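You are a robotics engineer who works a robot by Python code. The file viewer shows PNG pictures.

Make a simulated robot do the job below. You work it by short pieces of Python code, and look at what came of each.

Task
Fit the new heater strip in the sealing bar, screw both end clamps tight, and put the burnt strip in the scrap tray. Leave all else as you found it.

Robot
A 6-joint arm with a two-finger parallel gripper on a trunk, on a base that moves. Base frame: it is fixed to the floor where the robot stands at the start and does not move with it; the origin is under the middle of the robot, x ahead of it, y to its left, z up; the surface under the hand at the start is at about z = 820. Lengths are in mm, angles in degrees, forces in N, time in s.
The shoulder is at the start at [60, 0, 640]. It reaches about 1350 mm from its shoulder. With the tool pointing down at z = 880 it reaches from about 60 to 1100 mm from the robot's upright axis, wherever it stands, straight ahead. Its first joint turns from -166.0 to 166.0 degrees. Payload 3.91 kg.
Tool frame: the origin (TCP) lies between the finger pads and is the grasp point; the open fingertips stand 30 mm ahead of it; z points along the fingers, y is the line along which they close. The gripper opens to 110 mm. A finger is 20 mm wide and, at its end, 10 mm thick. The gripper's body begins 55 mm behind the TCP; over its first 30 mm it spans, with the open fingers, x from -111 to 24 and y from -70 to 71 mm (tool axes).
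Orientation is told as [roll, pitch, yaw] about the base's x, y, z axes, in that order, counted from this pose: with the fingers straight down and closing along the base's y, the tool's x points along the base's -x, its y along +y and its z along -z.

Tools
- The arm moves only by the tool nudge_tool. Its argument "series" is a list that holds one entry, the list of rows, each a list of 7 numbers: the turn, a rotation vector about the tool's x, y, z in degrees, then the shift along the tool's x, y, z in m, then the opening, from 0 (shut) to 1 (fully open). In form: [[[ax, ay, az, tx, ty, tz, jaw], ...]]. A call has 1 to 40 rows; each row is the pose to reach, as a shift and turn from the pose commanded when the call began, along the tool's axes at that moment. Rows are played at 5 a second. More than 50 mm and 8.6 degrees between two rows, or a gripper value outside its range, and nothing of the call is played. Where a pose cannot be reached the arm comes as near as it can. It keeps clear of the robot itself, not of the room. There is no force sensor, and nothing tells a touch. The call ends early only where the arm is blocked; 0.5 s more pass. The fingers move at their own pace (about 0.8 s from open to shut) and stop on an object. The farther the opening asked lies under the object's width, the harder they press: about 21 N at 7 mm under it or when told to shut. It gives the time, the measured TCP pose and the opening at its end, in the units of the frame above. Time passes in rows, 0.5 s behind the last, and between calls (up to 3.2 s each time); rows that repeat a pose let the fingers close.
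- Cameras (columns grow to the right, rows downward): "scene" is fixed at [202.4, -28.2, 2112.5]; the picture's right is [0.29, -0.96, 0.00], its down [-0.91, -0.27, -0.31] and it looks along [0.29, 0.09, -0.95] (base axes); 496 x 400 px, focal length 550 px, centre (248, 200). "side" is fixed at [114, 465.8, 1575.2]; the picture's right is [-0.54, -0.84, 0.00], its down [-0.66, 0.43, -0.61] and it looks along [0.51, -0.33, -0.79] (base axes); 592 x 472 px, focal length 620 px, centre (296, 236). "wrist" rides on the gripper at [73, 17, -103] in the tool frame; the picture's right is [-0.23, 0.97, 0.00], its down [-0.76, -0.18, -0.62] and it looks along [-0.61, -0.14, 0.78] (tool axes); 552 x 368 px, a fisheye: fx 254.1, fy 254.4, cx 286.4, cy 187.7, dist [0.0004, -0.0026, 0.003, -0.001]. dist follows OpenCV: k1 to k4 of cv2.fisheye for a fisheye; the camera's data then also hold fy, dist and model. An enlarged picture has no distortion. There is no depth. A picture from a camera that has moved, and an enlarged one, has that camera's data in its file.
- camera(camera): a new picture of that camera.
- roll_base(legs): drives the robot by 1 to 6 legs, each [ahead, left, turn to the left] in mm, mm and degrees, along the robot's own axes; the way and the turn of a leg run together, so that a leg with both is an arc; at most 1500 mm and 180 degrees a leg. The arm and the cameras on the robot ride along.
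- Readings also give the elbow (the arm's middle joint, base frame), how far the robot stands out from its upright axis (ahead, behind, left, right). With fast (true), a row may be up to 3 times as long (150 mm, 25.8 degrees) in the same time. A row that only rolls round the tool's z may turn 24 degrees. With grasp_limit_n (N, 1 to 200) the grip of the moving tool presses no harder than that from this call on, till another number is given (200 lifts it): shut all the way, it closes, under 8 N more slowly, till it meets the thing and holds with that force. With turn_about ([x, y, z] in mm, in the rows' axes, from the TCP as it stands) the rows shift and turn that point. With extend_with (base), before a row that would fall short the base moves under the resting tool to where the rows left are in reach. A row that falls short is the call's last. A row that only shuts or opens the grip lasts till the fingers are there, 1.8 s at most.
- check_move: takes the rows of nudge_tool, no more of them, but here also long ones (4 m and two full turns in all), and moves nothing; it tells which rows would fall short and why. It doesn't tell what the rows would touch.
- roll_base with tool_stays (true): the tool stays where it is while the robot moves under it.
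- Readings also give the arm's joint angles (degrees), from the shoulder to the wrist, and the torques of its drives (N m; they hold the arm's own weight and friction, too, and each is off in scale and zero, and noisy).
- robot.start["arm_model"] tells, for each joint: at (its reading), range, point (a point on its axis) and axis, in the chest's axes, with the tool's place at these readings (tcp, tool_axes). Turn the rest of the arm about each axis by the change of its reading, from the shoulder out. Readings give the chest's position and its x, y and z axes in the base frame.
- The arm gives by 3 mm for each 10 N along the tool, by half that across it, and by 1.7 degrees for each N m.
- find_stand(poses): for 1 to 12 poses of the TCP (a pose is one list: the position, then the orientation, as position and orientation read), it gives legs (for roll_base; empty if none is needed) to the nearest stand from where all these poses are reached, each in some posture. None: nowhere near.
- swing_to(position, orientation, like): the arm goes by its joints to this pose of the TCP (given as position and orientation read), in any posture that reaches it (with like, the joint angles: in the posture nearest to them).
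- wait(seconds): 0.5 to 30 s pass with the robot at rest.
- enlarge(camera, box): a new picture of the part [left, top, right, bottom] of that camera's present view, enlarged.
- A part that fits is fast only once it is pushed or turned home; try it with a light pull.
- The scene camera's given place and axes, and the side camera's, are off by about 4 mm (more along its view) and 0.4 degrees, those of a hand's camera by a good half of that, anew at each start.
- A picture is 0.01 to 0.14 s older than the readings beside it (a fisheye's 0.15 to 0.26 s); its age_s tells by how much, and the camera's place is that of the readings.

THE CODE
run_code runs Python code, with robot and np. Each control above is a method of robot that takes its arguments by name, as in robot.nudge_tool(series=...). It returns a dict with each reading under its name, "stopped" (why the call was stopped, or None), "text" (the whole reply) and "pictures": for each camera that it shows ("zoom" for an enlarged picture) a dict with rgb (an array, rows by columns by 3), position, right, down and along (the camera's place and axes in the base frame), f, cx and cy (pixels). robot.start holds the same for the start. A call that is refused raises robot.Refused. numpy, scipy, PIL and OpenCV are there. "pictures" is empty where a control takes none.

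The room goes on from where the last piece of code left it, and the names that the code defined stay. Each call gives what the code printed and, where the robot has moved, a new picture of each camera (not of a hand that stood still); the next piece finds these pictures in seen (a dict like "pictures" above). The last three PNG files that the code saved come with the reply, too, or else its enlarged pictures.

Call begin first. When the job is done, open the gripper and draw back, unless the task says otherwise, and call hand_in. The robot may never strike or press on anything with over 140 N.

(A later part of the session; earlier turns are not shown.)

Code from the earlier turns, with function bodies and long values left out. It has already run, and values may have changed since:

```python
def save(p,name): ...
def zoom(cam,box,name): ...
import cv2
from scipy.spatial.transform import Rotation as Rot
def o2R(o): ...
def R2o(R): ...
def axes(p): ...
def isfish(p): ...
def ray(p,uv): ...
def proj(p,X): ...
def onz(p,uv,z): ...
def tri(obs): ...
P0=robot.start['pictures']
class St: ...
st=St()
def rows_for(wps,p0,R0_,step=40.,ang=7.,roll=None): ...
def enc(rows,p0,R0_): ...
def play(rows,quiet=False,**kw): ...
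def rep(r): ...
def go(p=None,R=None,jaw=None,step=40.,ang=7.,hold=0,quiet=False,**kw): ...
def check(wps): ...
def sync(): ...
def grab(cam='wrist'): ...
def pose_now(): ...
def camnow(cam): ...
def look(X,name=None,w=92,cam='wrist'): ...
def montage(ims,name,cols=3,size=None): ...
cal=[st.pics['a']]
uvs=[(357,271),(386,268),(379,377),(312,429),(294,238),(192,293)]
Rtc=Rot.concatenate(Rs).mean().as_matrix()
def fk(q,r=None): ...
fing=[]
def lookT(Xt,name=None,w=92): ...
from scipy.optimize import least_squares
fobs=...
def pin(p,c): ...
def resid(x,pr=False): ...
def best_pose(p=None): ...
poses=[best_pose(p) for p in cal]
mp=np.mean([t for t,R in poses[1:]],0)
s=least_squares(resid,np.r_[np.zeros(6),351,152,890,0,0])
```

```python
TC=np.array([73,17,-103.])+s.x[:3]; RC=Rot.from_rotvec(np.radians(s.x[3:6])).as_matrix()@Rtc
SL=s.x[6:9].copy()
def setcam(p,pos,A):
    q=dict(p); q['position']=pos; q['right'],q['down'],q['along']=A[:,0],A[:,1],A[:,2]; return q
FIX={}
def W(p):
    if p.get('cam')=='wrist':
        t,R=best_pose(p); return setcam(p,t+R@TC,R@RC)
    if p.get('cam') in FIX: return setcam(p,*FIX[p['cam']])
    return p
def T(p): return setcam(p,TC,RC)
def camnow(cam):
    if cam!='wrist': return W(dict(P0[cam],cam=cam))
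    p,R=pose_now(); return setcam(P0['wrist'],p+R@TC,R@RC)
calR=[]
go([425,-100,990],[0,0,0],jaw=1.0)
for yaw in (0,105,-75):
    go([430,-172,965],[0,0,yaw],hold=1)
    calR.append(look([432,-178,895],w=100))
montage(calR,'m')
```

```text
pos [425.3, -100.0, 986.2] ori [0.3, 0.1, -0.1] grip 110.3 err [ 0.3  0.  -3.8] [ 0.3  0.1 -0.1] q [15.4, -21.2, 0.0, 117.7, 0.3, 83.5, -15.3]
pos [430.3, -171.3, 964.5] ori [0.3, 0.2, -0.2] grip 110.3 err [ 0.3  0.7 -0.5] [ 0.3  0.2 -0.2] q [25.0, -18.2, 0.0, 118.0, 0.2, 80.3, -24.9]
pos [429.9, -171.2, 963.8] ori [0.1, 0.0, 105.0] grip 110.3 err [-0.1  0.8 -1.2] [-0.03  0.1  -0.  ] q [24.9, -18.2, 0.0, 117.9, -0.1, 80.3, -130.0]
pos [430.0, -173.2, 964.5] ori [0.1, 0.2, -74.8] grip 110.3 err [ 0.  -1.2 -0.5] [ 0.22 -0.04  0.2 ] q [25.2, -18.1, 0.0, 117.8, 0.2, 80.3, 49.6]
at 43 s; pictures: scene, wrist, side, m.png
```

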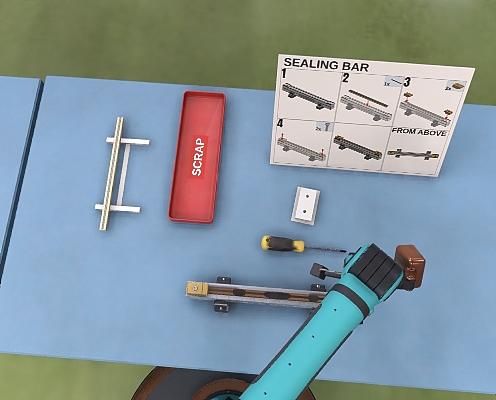

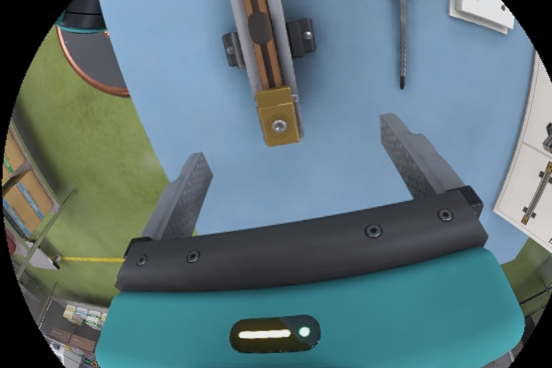

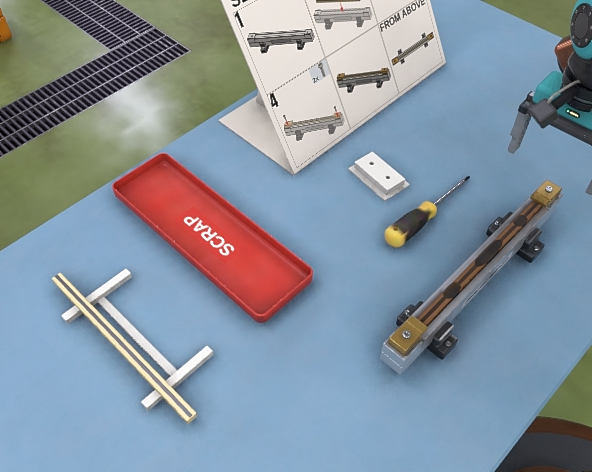

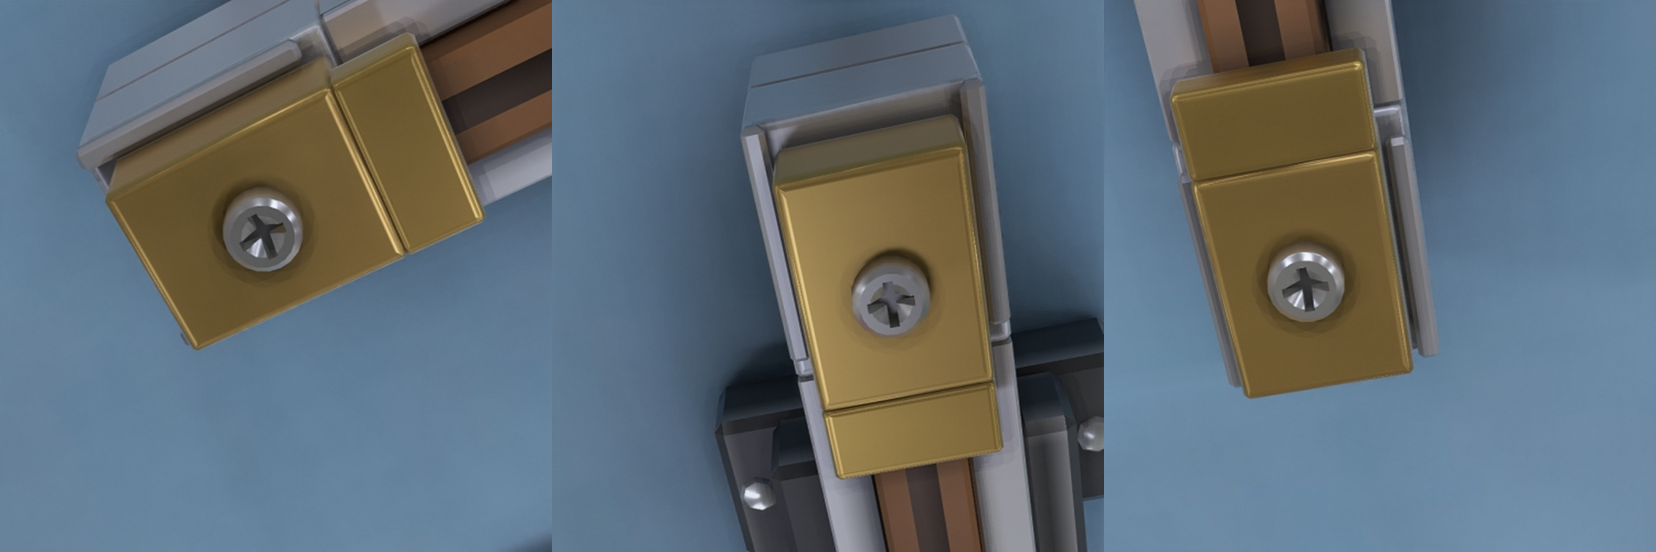

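```python
def triW(ps,uvs): return tri([(W(p),uv) for p,uv in zip(ps,uvs)])
SR,e=triW(calR,[(262,237),(339,305),(202,290)]); print('SR',SR,e)
u=(SL-SR); u[2]=0; print(np.linalg.norm(u),np.degrees(np.arctan2(u[1],u[0]))); u/=np.linalg.norm(u); v=np.array([u[1],-u[0],0])
def loc(X,O): d=X-O; return np.array([d@u,d@v,X[2]])
for n,uv in [('outer near',[(107,201),(413,146),(143,399)]),('outer far',[(196,350),(224,187),(310,374)]),('tongue near',[(416,46),(451,451),(67,96)]),('tongue far',[(485,217),(286,479),(260,62)])]:
    X,e=triW(calR,uv); print(n,X,loc(X,SR),e)
X,e=triW(calR[:2],[(78,153),(433,84)]); print('rim near outer',loc(X,SR),e)
sd=[]
go([520,-50,980],[0,0,13]); go([535,-40,930],[0,0,13],hold=1)
sd.append(look([525,5,835],w=150)); sd.append(look([560,-140,825],w=92)); sd.append(look([640,-50,835],w=92))
go([520,-50,930],[0,0,103],hold=1)
sd.append(look([525,5,835],w=150)); sd.append(look([560,-140,825],w=92)); sd.append(look([640,-50,835],w=92))
montage(sd,'m')
```

```text
SR [ 422.59 -177.57  898.76] [0.6  0.48 0.42]
336.35829806203384 102.39992050634461
outer near [ 414.18 -197.28  894.73] [-17.45 -12.44 894.73] [0.47 0.39 0.57]
outer far [ 438.5  -191.71  895.26] [-17.23  12.5  895.26] [0.55 0.5  0.1 ]
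tongue near [ 404.36 -153.27  894.33] [ 27.65 -12.59 894.33] [0.4  0.16 0.33]
tongue far [ 428.87 -147.98  894.36] [ 27.55  12.49 894.36] [0.47 0.3  0.3 ]
rim near outer [-21.41 -16.53 882.87] [0.31 0.31]
pos [521.7, -49.5, 979.1] ori [-0.1, -0.1, 12.8] grip 110.3 err [ 1.7  0.5 -0.9] [-0.08 -0.12 -0.2 ] q [6.2, -12.8, 0.0, 112.0, 0.0, 80.6, -19.1]
pos [534.8, -37.4, 928.1] ori [-0.1, -0.1, 12.8] grip 110.3 err [-0.2  2.6 -1.9] [-0.08 -0.12 -0.2 ] q [4.6, -11.0, 0.0, 115.8, 0.0, 75.0, -17.5]
pos [520.2, -50.4, 929.0] ori [-0.1, -0.2, 103.0] grip 110.3 err [ 0.2 -0.4 -1. ] [ 0.22 -0.05 -0.  ] q [6.4, -12.2, 0.0, 116.9, 0.2, 75.3, -109.4]
at 50 s; pictures: scene, wrist, side, m.png
```

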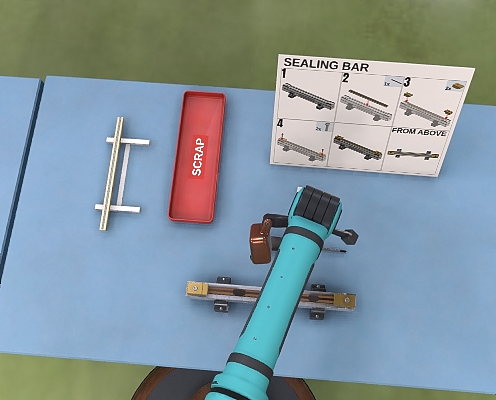

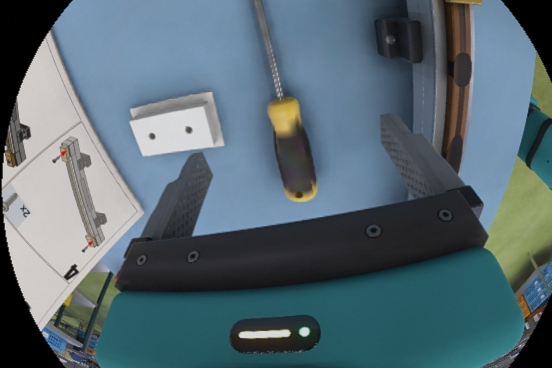

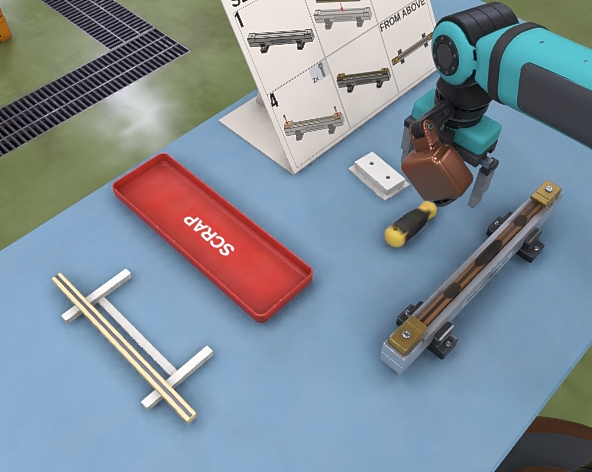

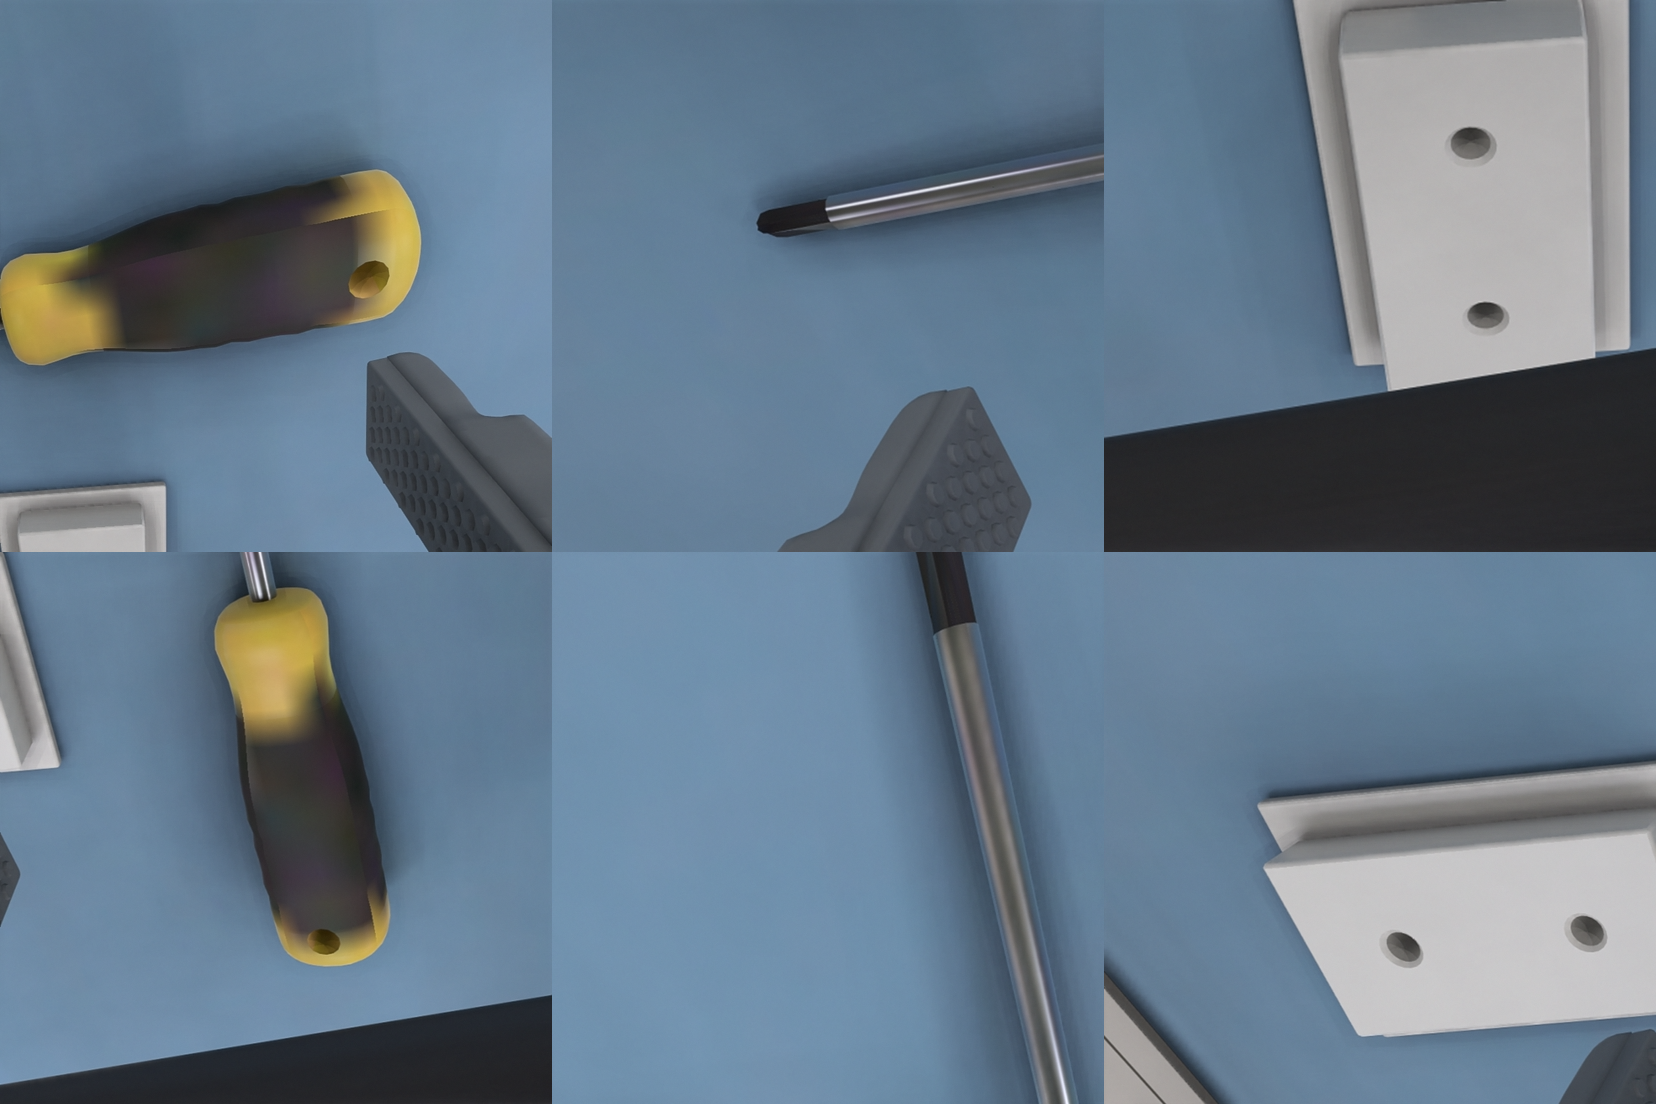

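```python
H1,e=triW([sd[2],sd[5]],[(367,146),(482,381)]); print('H1',H1,e)
H2,e=triW([sd[2],sd[5]],[(382,318),(298,397)]); print('H2',H2,e)
HH,e=triW([sd[0],sd[3]],[(369,279),(323,389)]); print('handle hole',HH,e)
BB,e=triW([sd[1],sd[4]],[(276,214),(403,78)]); print('bit border',BB,e)
print('plate',triW([sd[0],sd[3]],[(166,483),(60,214)]))
zc=BB[2]
print('tip',onz(W(sd[1]),(205,225),zc),'shaft',onz(W(sd[1]),(552,163),zc), onz(W(sd[4]),(504,552),zc))
print('junction',onz(W(sd[3]),(263,44),zc+2))
print('butt',onz(W(sd[0]),(421,240),zc+4))
for a,b in [((215,80),(328,65)),((236,150),(338,135)),((245,250),(372,235)),((275,360),(389,345))]:
    A,B=onz(W(sd[3]),a,zc+3),onz(W(sd[3]),b,zc+3); print((A+B)/2,np.linalg.norm(A-B))
print('shaft dia',np.linalg.norm(onz(W(sd[4]),(381,80),zc)-onz(W(sd[4]),(425,72),zc)))
print('hole dia',np.linalg.norm(onz(W(sd[2]),(347,144),H1[2]-1)-onz(W(sd[2]),(387,142),H1[2]-1)),np.linalg.norm(onz(W(sd[2]),(341,146),H1[2])-onz(W(sd[2]),(393,146),H1[2])))
print('head dia',np.linalg.norm(onz(W(calR[2]),(163,285),897)-onz(W(calR[2]),(241,285),897)))
ns=[]
go([520,100,1000],[0,0,60]); go([580,440,960],[0,0,12],hold=1)
ns.append(look([470,420,835],w=180)); ns.append(look([680,470,835],w=180)); ns.append(dict(grab(),cam='wrist',tcp=pose_now()))
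go([580,440,960],[0,0,102],hold=1)
ns.append(look([470,420,835],w=150)); ns.append(look([680,470,835],w=150)); ns.append(dict(grab(),cam='wrist',tcp=pose_now()))
montage(ns,'m')
```

```text
H1 [609.31 -34.75 838.41] [0.67 0.67]
H2 [648.21 -31.65 839.07] [0.73 0.73]
handle hole [512.02  28.52 852.16] [0.28 0.28]
bit border [ 544.33 -141.27  826.09] [0.76 0.76]
plate (array([582.57,  -9.12, 822.98]), array([0.64, 0.64]))
tip [ 545.71 -155.34  826.09] shaft [534.65 -90.03 826.09] [533.78 -84.   826.09]
junction [527.49 -55.81 828.09]
butt [509.03  47.39 830.09]
[525.65 -49.48 829.09] 26.844019314101683
[521.98 -31.86 829.09] 25.566659986363057
[516.22  -3.18 829.09] 34.291378400407595
[508.67  34.4  829.09] 33.89813000798409
shaft dia 5.9310483093403255
hole dia 6.617301560752515 8.564085211926248
head dia 10.907979305131919
pos [521.2, 101.0, 999.8] ori [0.3, 0.2, 59.8] grip 110.3 err [ 1.2  1.  -0.2] [-0.02  0.36 -0.2 ] q [-12.3, -12.1, 0.0, 109.3, 0.1, 82.9, -47.5]
pos [578.3, 441.6, 962.2] ori [0.1, 0.2, 12.1] grip 110.3 err [-1.7  1.6  2.2] [0.06 0.22 0.1 ] q [-40.4, 8.2, 0.0, 92.0, 0.1, 79.8, 28.3]
pos [578.5, 439.8, 962.1] ori [0.1, 0.1, 102.0] grip 110.3 err [-1.5 -0.2  2.1] [-0.12  0.08 -0.  ] q [-40.4, 8.1, 0.0, 92.1, -0.1, 79.7, -61.7]
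at 59 s; pictures: scene, wrist, side, m.png
```

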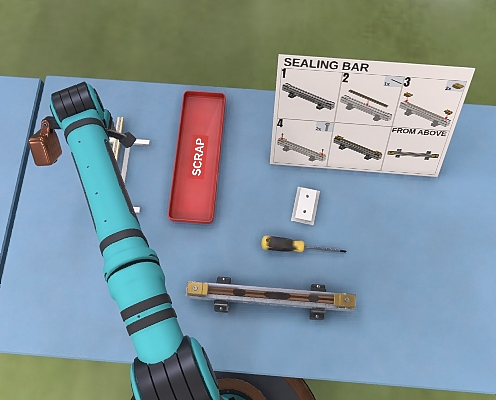

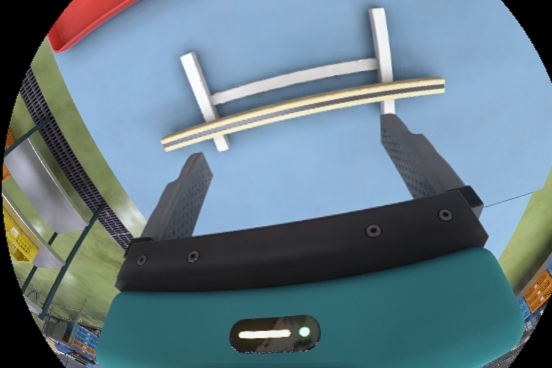

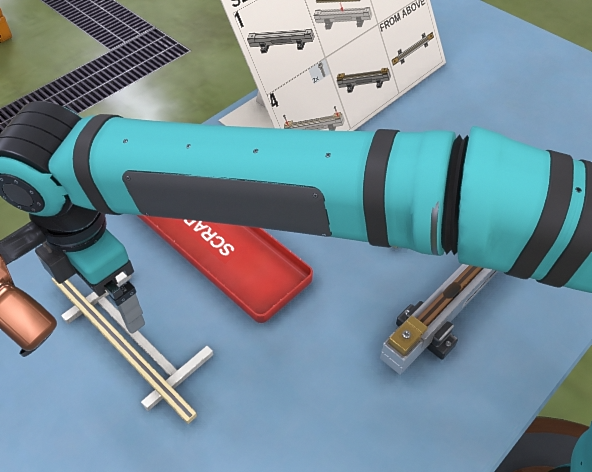

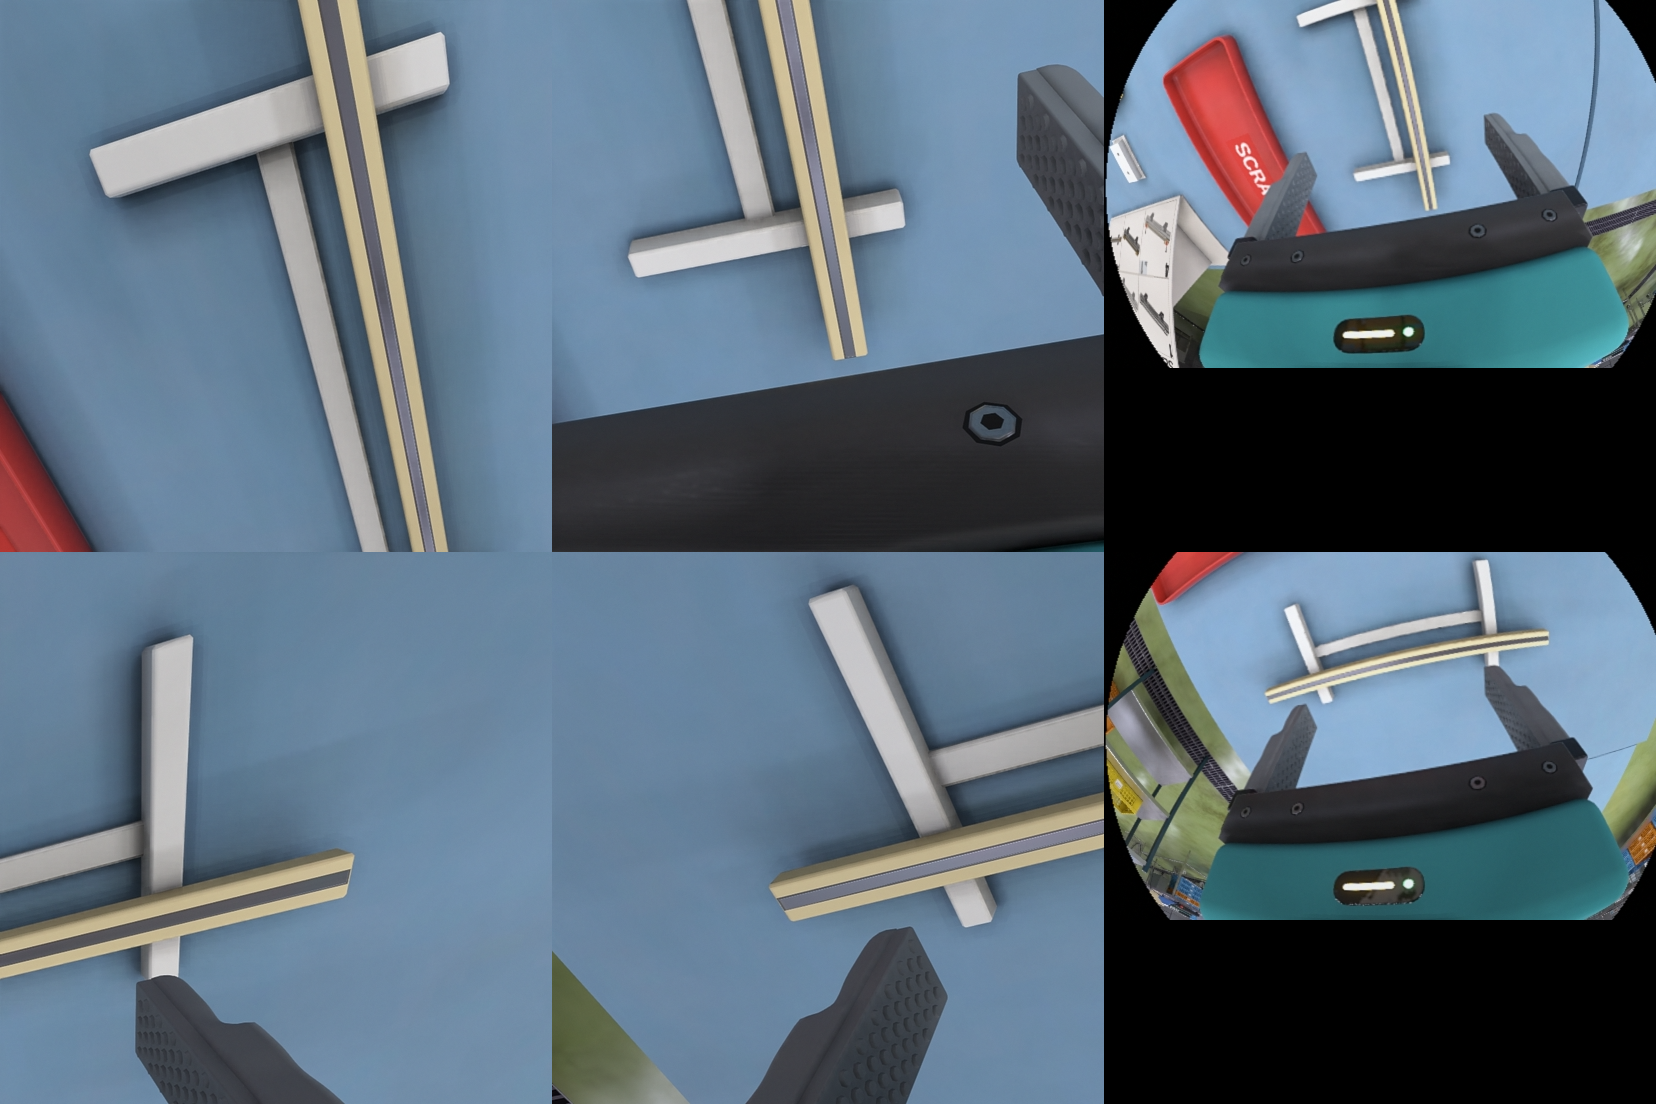

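```python
NF,e=triW([ns[1],ns[4]],[(297,358),(229,353)]); print('strip far',NF,e)
NN=onz(W(ns[3]),(350,324),NF[2]); print('near',NN,np.linalg.norm(NF-NN))
print('w',np.linalg.norm(onz(W(ns[4]),(221,340),NF[2])-onz(W(ns[4]),(238,369),NF[2])))
go([520,150,1060],[0,0,0]); go([400,-330,1060],[0,0,0])
pts=[SL,SR,H1,H2,NF,NN]
def crop(p,uv,h=130,sc=1):
    im=np.asarray(p['rgb']).astype(np.uint8); M=np.array([[sc,0,sc*(h-uv[0])],[0,sc,sc*(h-uv[1])]],float)
    return cv2.warpAffine(im,M,(int(2*h*sc),int(2*h*sc)),flags=cv2.INTER_CUBIC)
fx=[];ims=[]
for cam,w in (('side',98),('scene',82)):
    for X in pts:
        p=look(X,w=w,cam=cam); uv=np.round(proj(p,X)); fx.append((p,uv)); ims.append(crop(p,uv))
montage(ims,'m',cols=6)
```

```text
strip far [716.58 484.51 841.41] [1.46 1.46]
near [422.41 416.52 841.41] 301.935529943068
w 11.704173285701906
pos [520.4, 149.1, 1062.1] ori [0.3, 0.3, 0.2] grip 110.3 err [ 0.4 -0.9  2.1] [0.3 0.3 0.2] q [-17.7, -10.8, 0.0, 101.7, 0.3, 89.1, 17.6]
pos [398.1, -330.5, 1057.8] ori [0.2, 0.2, 0.2] grip 110.3 err [-1.9 -0.5 -2.2] [0.2 0.2 0.2] q [44.4, -11.8, 0.0, 102.9, 0.0, 89.1, -44.5]
at 67 s; pictures: scene, wrist, side, m.png
```

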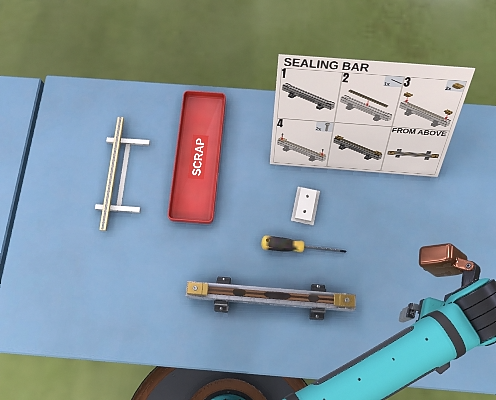

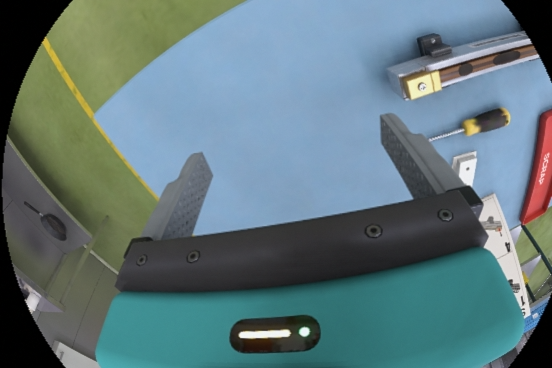

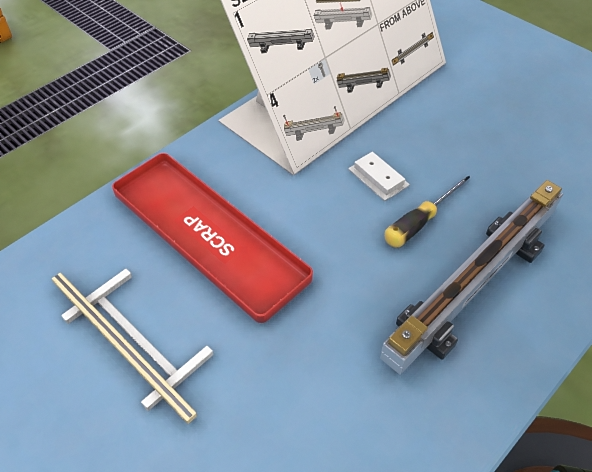

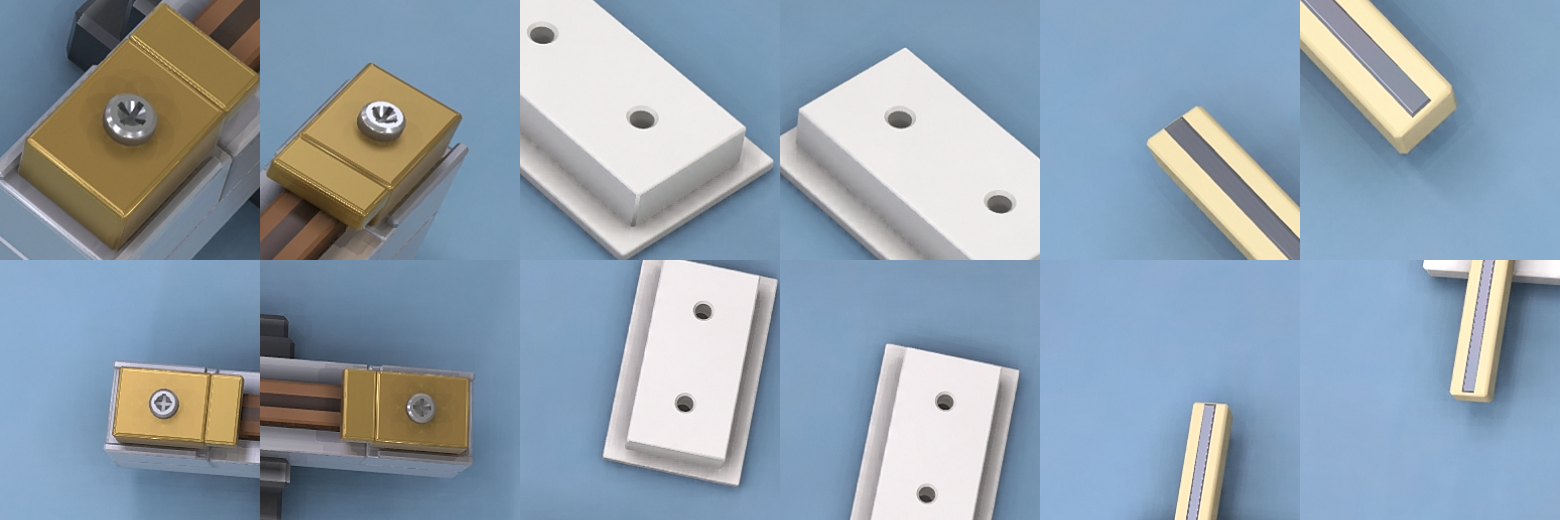

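```python
pk=[(131,113),(123,116),(122,118),(120,117),(135,123),(122,106),(164,143),(161,148),(164,143),(165,141),(171,144),(169,132)]
obs=[(p,uv+np.array(k)-130) for (p,uv),k in zip(fx,pk)]
sig=[0.5,0.6,0.9,0.9,2,3]
def res2(x,pr=False):
    out=[]
    for c in range(2):
        for i in range(6):
            p,uv=obs[c*6+i]; q=setcam(p,p['position']+x[c*6:c*6+3],Rot.from_rotvec(np.radians(x[c*6+3:c*6+6])).as_matrix()@axes(p))
            e=proj(q,pts[i]+x[12+3*i:15+3*i])-uv; out+=list(e/1.2)
            if pr: print(e,end=' ')
        out+=list(x[c*6:c*6+3]/5)+list(x[c*6+3:c*6+6]/0.4)
    for i in range(6): out+=list(x[12+3*i:15+3*i]/(sig[i]*np.array([1,1,1.6])))
    return np.array(out)
s2=least_squares(res2,np.zeros(30)); res2(s2.x,True); print(); print(s2.x[:12]); print(s2.x[12:].reshape(6,3))
for c,cam in enumerate(('side','scene')):
    p=obs[c*6][0]; FIX[cam]=(p['position']+s2.x[c*6:c*6+3],Rot.from_rotvec(np.radians(s2.x[c*6+3:c*6+6])).as_matrix()@axes(p))
SL,SR,H1,H2,NF,NN=[pts[i]+s2.x[12+3*i:15+3*i] for i in range(6)]
print(SL,SR,H1,H2,NF,NN,np.linalg.norm(NF-NN))
# screwdriver
butt=onz(W(sd[0]),(421,240),836.5); tip0=onz(W(sd[1]),(205,225),825); jun=onz(W(sd[3]),(263,44),831)
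print(butt,jun,tip0)
for a,b in [((215,80),(328,65)),((236,150),(338,135)),((245,250),(372,235)),((262,320),(384,300)),((275,360),(389,345))]:
    A,B=onz(W(sd[3]),a,835),onz(W(sd[3]),b,835); print((A+B)/2,np.linalg.norm(A-B))
sdz=[look([520,0,835],w=98,cam='side'),look([520,0,835],w=82,cam='scene')]; montage(sdz,'m',cols=2)
```

```text
[-0.32  0.07] [-0.25 -0.02] [ 0.1  -0.05] [ 0.58 -0.11] [-0.22  0.04] [0.19 0.07] [-0.14 -0.25] [ 0.85 -0.23] [-0.08  0.25] [-0.69  0.31] [0.15 0.06] [-0.2  -0.17] 
[-1.93  2.81 -1.49 -0.01 -0.04 -0.24  2.99  2.09  1.95  0.46  0.08  0.34]
[[-0.23 -0.34  0.1 ]
 [-0.5   0.35 -0.12]
 [ 0.42  0.21  0.03]
 [ 1.24  0.23 -0.1 ]
 [-0.59 -1.62 -0.29]
 [ 3.07  0.39  0.26]]
[350.14 150.6  897.63] [ 422.1  -177.22  898.64] [609.73 -34.55 838.45] [649.45 -31.42 838.97] [715.99 482.89 841.12] [425.47 416.9  841.67] 297.91877491645687
[507.44  44.6  836.5 ] [527.43 -56.81 831.  ] [ 546.17 -155.94  825.  ]
[525.58 -51.71 835.  ] 26.067443375550862
[522.02 -34.6  835.  ] 24.827037028183618
[516.42  -6.75 835.  ] 33.29935633940756
[512.1   14.82 835.  ] 34.126931377954385
[509.09  29.74 835.  ] 32.91748430742616
at 67 s; pictures: m.png
```

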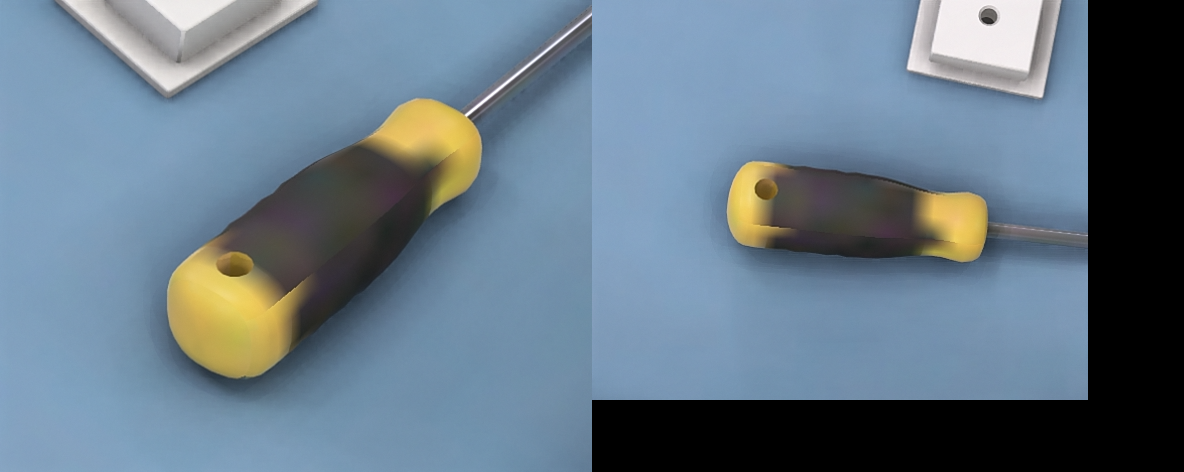

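```python
Z=np.array([0,0,1.])
d=tip0-butt; d[2]=0; d/=np.linalg.norm(d)
def tiltR(d,th):
    th=np.radians(th); z=d*np.cos(th)-Z*np.sin(th); x=-d*np.sin(th)-Z*np.cos(th); return np.array([x,np.cross(z,x),z]).T
G0=np.array([515.2,1.4,835.3]); Rg=tiltR(d,58); print(R2o(Rg))
pg=G0-Rg[:,2]*21.5; print(pg)
print('tray',[onz(camnow('scene'),uv,843) for uv in [(168,219),(213,224),(184,91),(226,93)]])
check([([480,-100,1030],[0,0,-60]),(pg-Rg[:,2]*90,Rg),(pg,Rg)])
go([490,-60,1030],[0,0,-79],jaw=0.55)
go(pg-Rg[:,2]*70,Rg,hold=1)
a=look(G0,w=150); b=look(G0+[0,20,50],w=240,cam='side'); montage([a,b],'m',cols=2)
```

```text
[  0.   -32.   -79.07]
[513.04  12.59 853.53]
tray [array([494.69, 274.72, 843.  ]), array([514.36, 167.08, 843.  ]), array([833.41, 351.18, 843.  ]), array([859.41, 244.7 , 843.  ])]
every row is in reach
pos [492.0, -56.6, 1030.5] ori [0.1, 0.0, -79.3] grip 60.6 err [2.  3.4 0.5] [ 0.02 -0.1  -0.3 ] q [7.6, -15.7, 0.0, 109.2, 0.0, 86.3, 71.7]
pos [507.7, 47.1, 912.3] ori [-0.3, -31.8, -79.2] grip 60.6 err [ 1.69 -1.91 -0.6 ] [ 0.15  0.29 -0.29] q [-19.8, -12.1, 0.0, 121.8, -32.2, 78.0, 108.1]
at 72 s; pictures: scene, wrist, side, m.png
```

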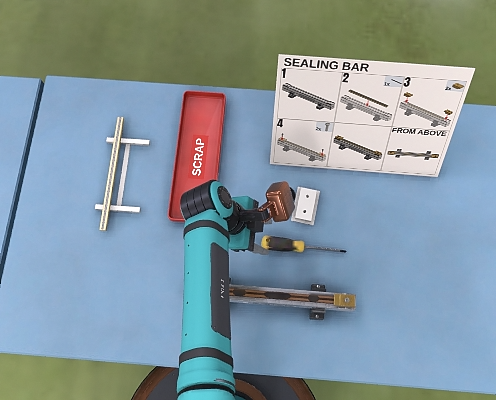

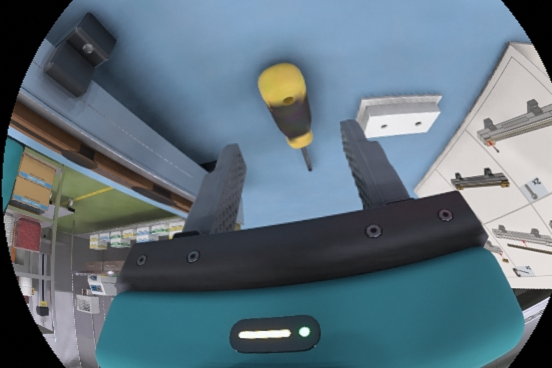

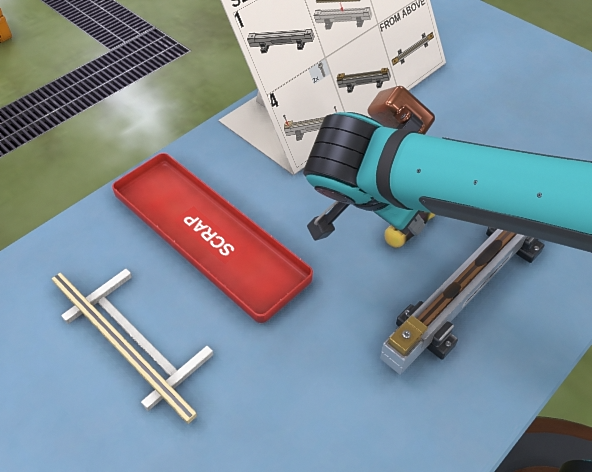

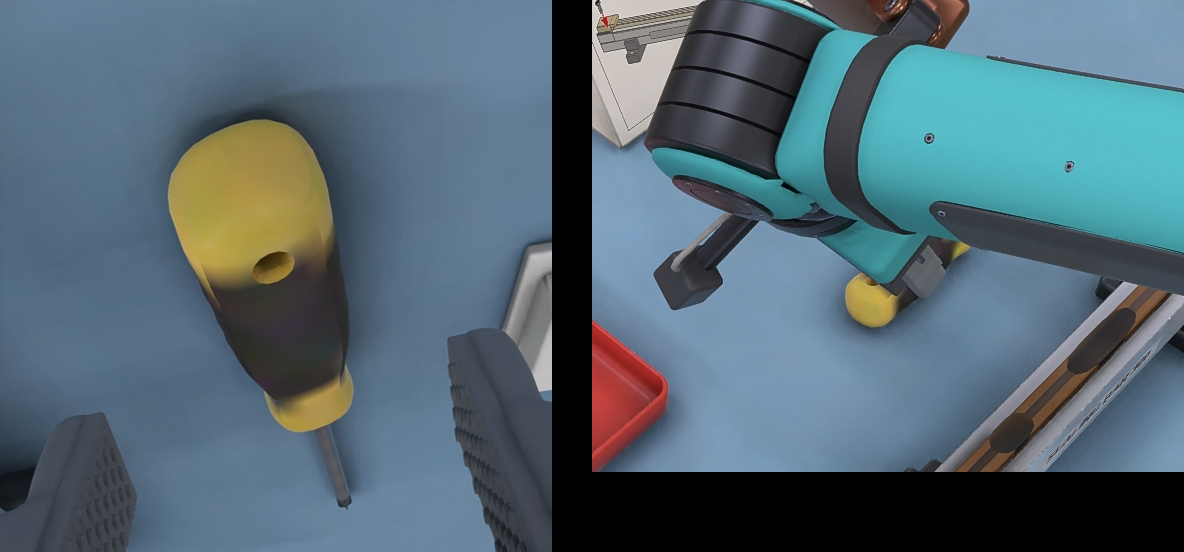

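```python
print(proj(W(a),HH),proj(W(a),tip0))
print(tri([(W(a),(346,508)),(W(sd[1]),(205,225))]))
go(pg+[-1,0,0.8],Rg,step=15,hold=1)
go(jaw=0.0,hold=5)
a=look(G0,w=200); b=look(G0+[0,-40,20],w=160,cam='scene'); montage([a,b],'m',cols=2)
```

```text
[268.74 274.75] [343.41 504.49]
(array([ 546.23, -155.16,  826.76]), array([0.74, 0.74]))
pos [512.0, 11.2, 855.2] ori [-0.4, -31.8, -79.2] grip 60.6 err [-0.04 -1.39  0.87] [ 0.13  0.37 -0.34] q [-15.3, -10.8, 0.0, 127.0, -34.0, 70.4, 108.1]
pos [511.9, 11.0, 855.1] ori [-0.4, -31.8, -79.1] grip 32.6 err [-0.14 -1.59  0.77] [ 0.13  0.37 -0.24] q [-15.2, -10.8, 0.0, 127.0, -34.0, 70.4, 108.0]
at 75 s; pictures: scene, wrist, side, m.png
```

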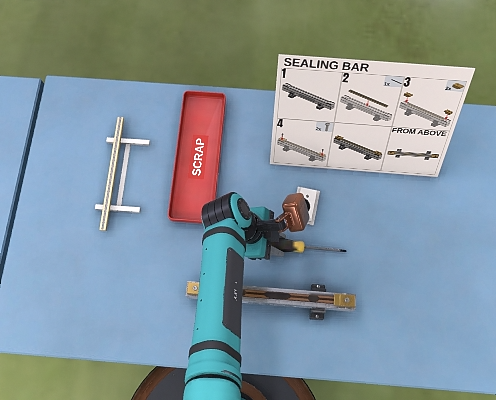

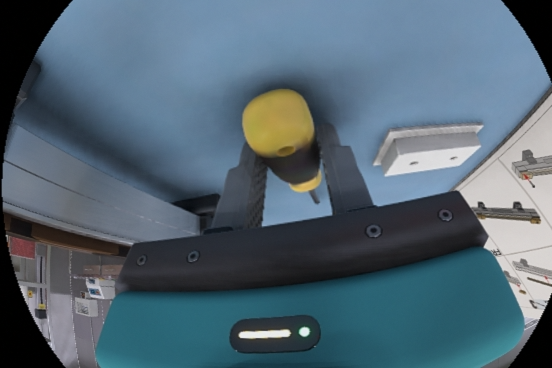

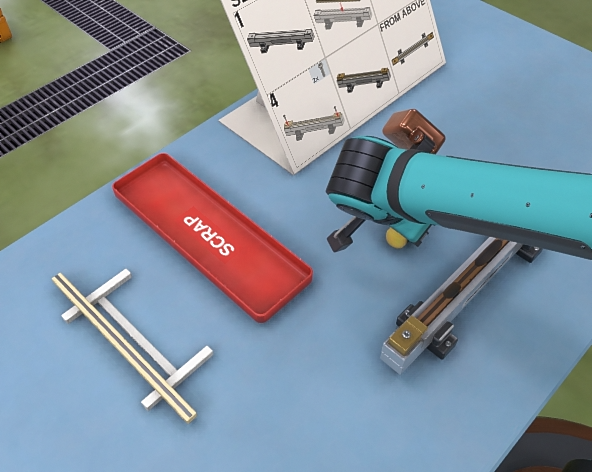

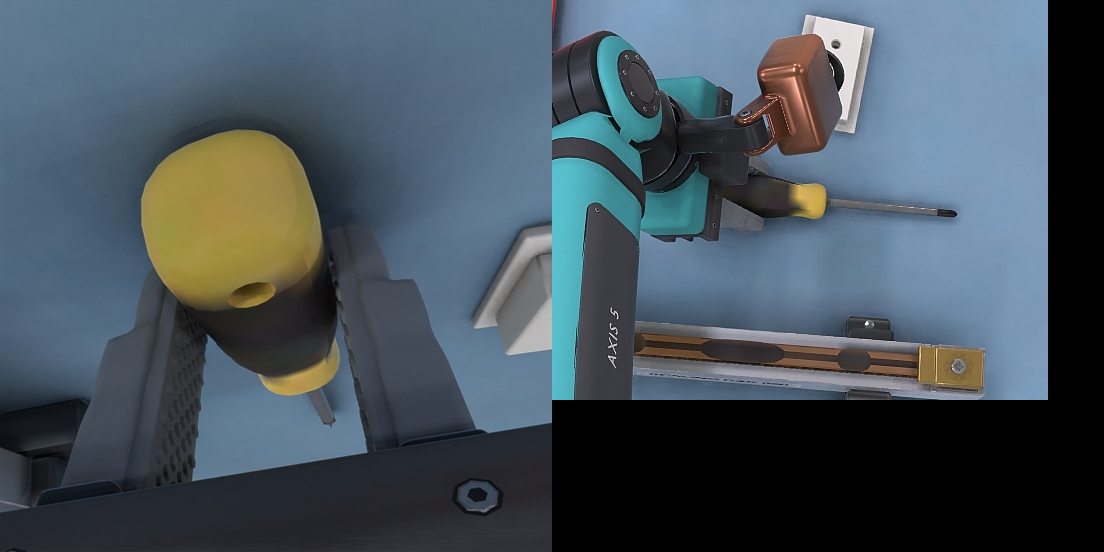

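```python
t,R=best_pose(a); tipT=R.T@(np.array([546.2,-155.2,826.5])-t); GT=R.T@(G0-t); print(tipT,GT,np.degrees(np.arctan2(*(tipT-GT)[[0,2]])))
go(st.p+[0,0,25],step=12,hold=2)
b=lookT(tipT,w=92)
go(st.p+[0,0,120],step=30)
go([500,20,1040],tiltR(d,90),hold=2)
c=lookT(tipT,w=92); t,R=pose_now(); e=look(t+R@tipT*0.6,w=260,cam='side'); montage([b,c,e],'m')
print(proj(T(b),tipT))
```

```text
[-129.01    3.41  113.92] [ 1.97  2.03 22.25] -55.01311555486421
pos [511.5, 11.3, 879.7] ori [-0.4, -31.7, -79.1] grip 32.6 err [-0.54 -1.29  0.37] [ 0.23  0.39 -0.24] q [-15.2, -11.8, 0.0, 125.1, -33.4, 72.7, 106.3]
pos [508.8, 12.8, 998.3] ori [-0.4, -31.7, -79.1] grip 32.6 err [-3.24  0.21 -1.03] [ 0.23  0.39 -0.24] q [-15.5, -14.4, 0.0, 114.6, -31.9, 84.0, 99.3]
pos [500.1, 17.8, 1041.1] ori [0.0, -0.3, -79.0] grip 32.5 err [ 0.1 -2.2  1.1] [-0.29 -0.06  0.07] q [-2.5, -15.2, 0.0, 107.6, -0.2, 87.5, 81.6]
[266.73 272.34]
at 79 s; pictures: scene, wrist, side, m.png
```

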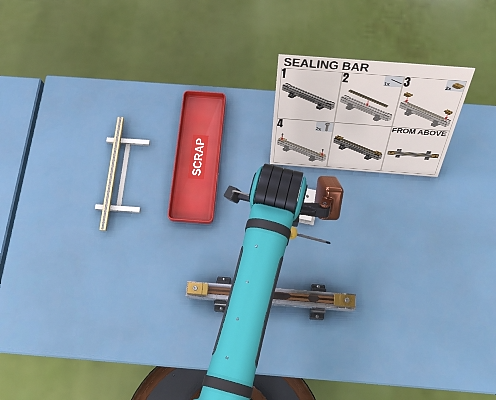

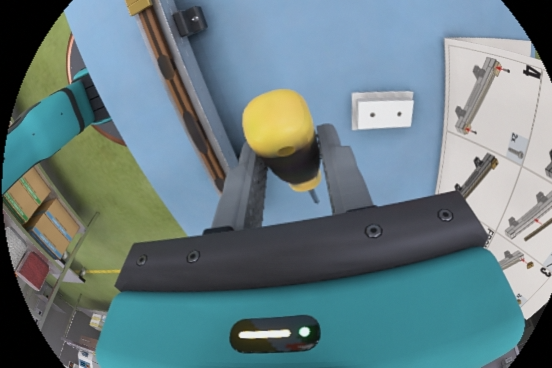

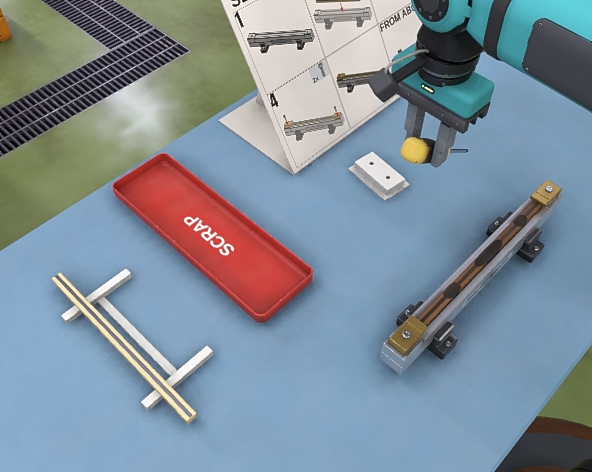

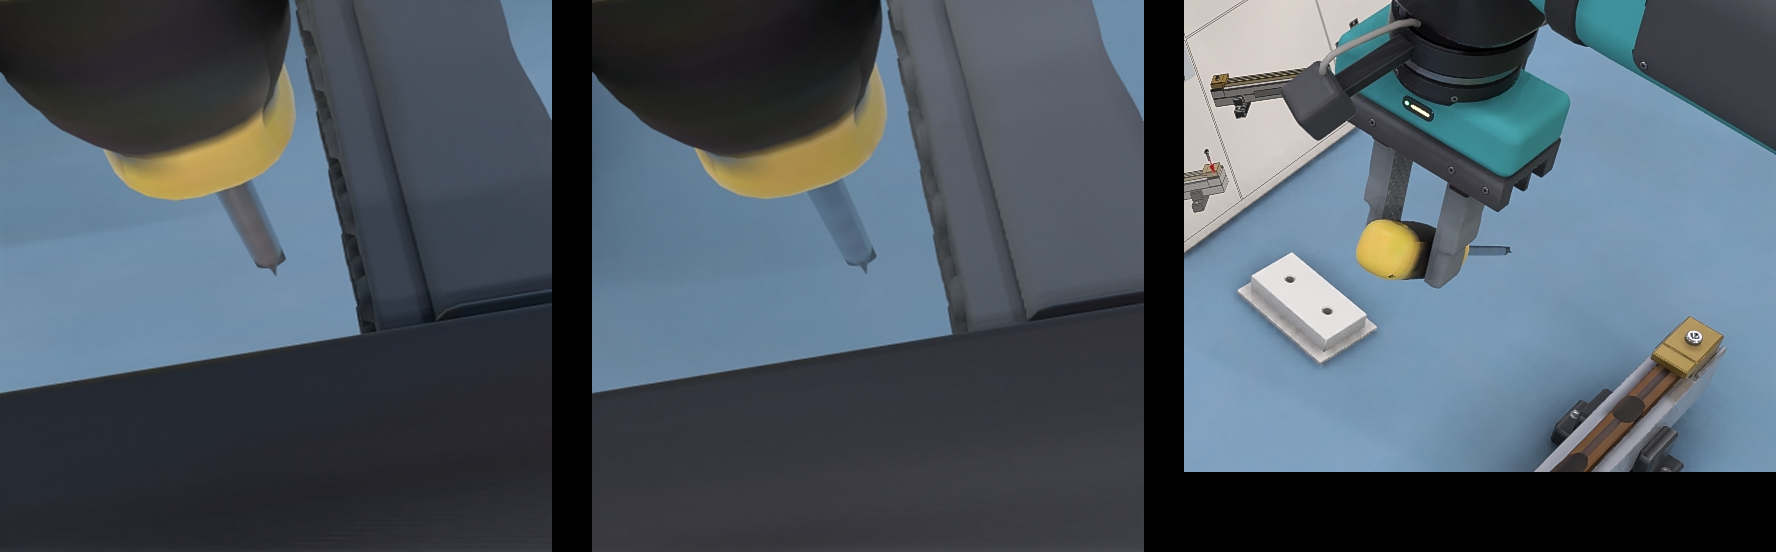

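```python
u=SL-SR; u[2]=0; u/=np.linalg.norm(u); v=np.array([u[1],-u[0],0]); YAW=np.degrees(np.arctan2(v[1],v[0])); print(u,v,YAW)
L=np.linalg.norm(tipT-GT)
def pivpose(C,al,be,h=u):
    a,b=np.radians(al),np.radians(be)
    G=C+L*(np.sin(a)*h+np.cos(a)*Z)
    z=np.sin(b)*h-np.cos(b)*Z; x=np.cos(b)*h+np.sin(b)*Z
    R=np.array([x,np.cross(z,x),z]).T
    return G-R@GT,R
C=SL+23*u; C[2]=864
p1,R1=pivpose(C+12*u,15,40); p2,R2=pivpose(C,15,0); p3,R3=pivpose(C,0,0)
print(p1,R2o(R1),p2,p3)
check([(p1+[0,0,70],R1),(p1,R1),(p2,R2),(p3,R3)])
```

```text
[-0.21  0.98  0.  ] [0.98 0.21 0.  ] 12.38060069024238
[ 335.17  209.33 1034.21] [  0.    40.   -77.62] [ 334.78  211.12 1040.68] [ 343.65  170.71 1046.13]
every row is in reach
at 79 s; pictures: scene, wrist, side
```

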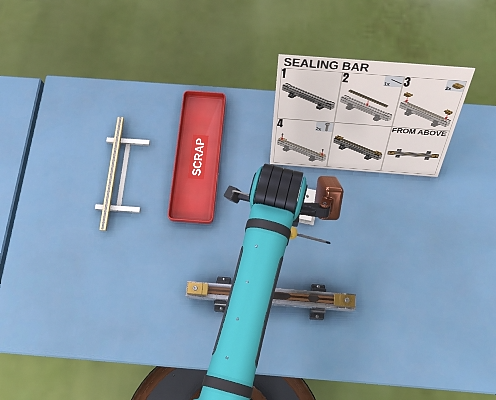

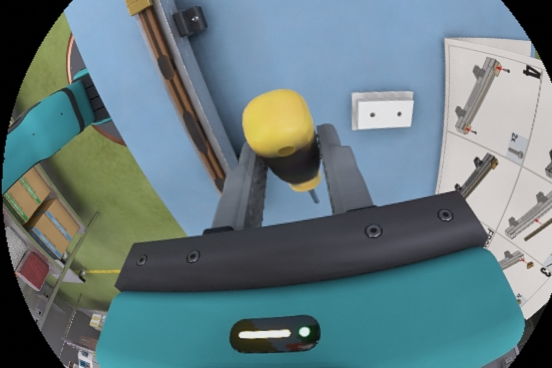

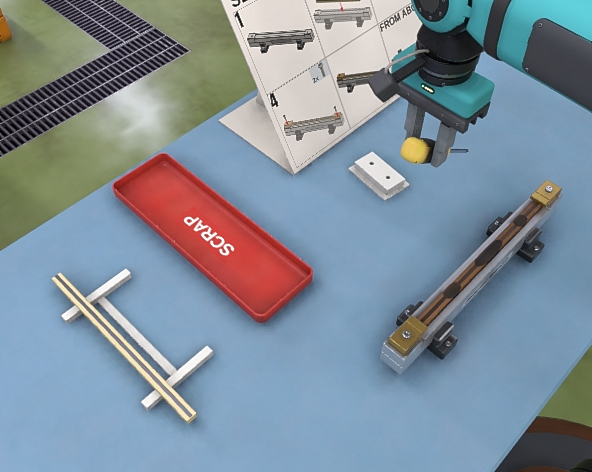

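```python
go([345,215,1120],tiltR(-u,90))
go(p1+[0,0,80],R1)
go(p1,R1,step=20,hold=1)
c=lookT(tipT,w=92); e=look(C,w=120,cam='side'); f=look(C,w=100,cam='scene'); montage([c,e,f],'m')
```

```text
pos [346.0, 216.1, 1122.6] ori [0.0, 0.2, -77.8] grip 32.5 err [1.  1.1 2.6] [ 0.2   0.04 -0.18] q [-37.1, -22.0, 0.0, 104.1, 0.1, 97.8, 115.0]
pos [335.5, 209.8, 1116.1] ori [0.3, 40.0, -77.7] grip 32.5 err [0.33 0.47 1.89] [ 0.05 -0.22 -0.27] q [-14.9, -27.3, 0.0, 113.2, 39.9, 91.2, 94.6]
pos [332.8, 211.2, 1034.5] ori [0.1, 39.9, -77.6] grip 32.5 err [-2.37  1.87  0.29] [-0.08 -0.1  -0.04] q [-15.2, -28.0, 0.0, 122.1, 40.1, 84.9, 89.5]
at 85 s; pictures: scene, wrist, side, m.png
```

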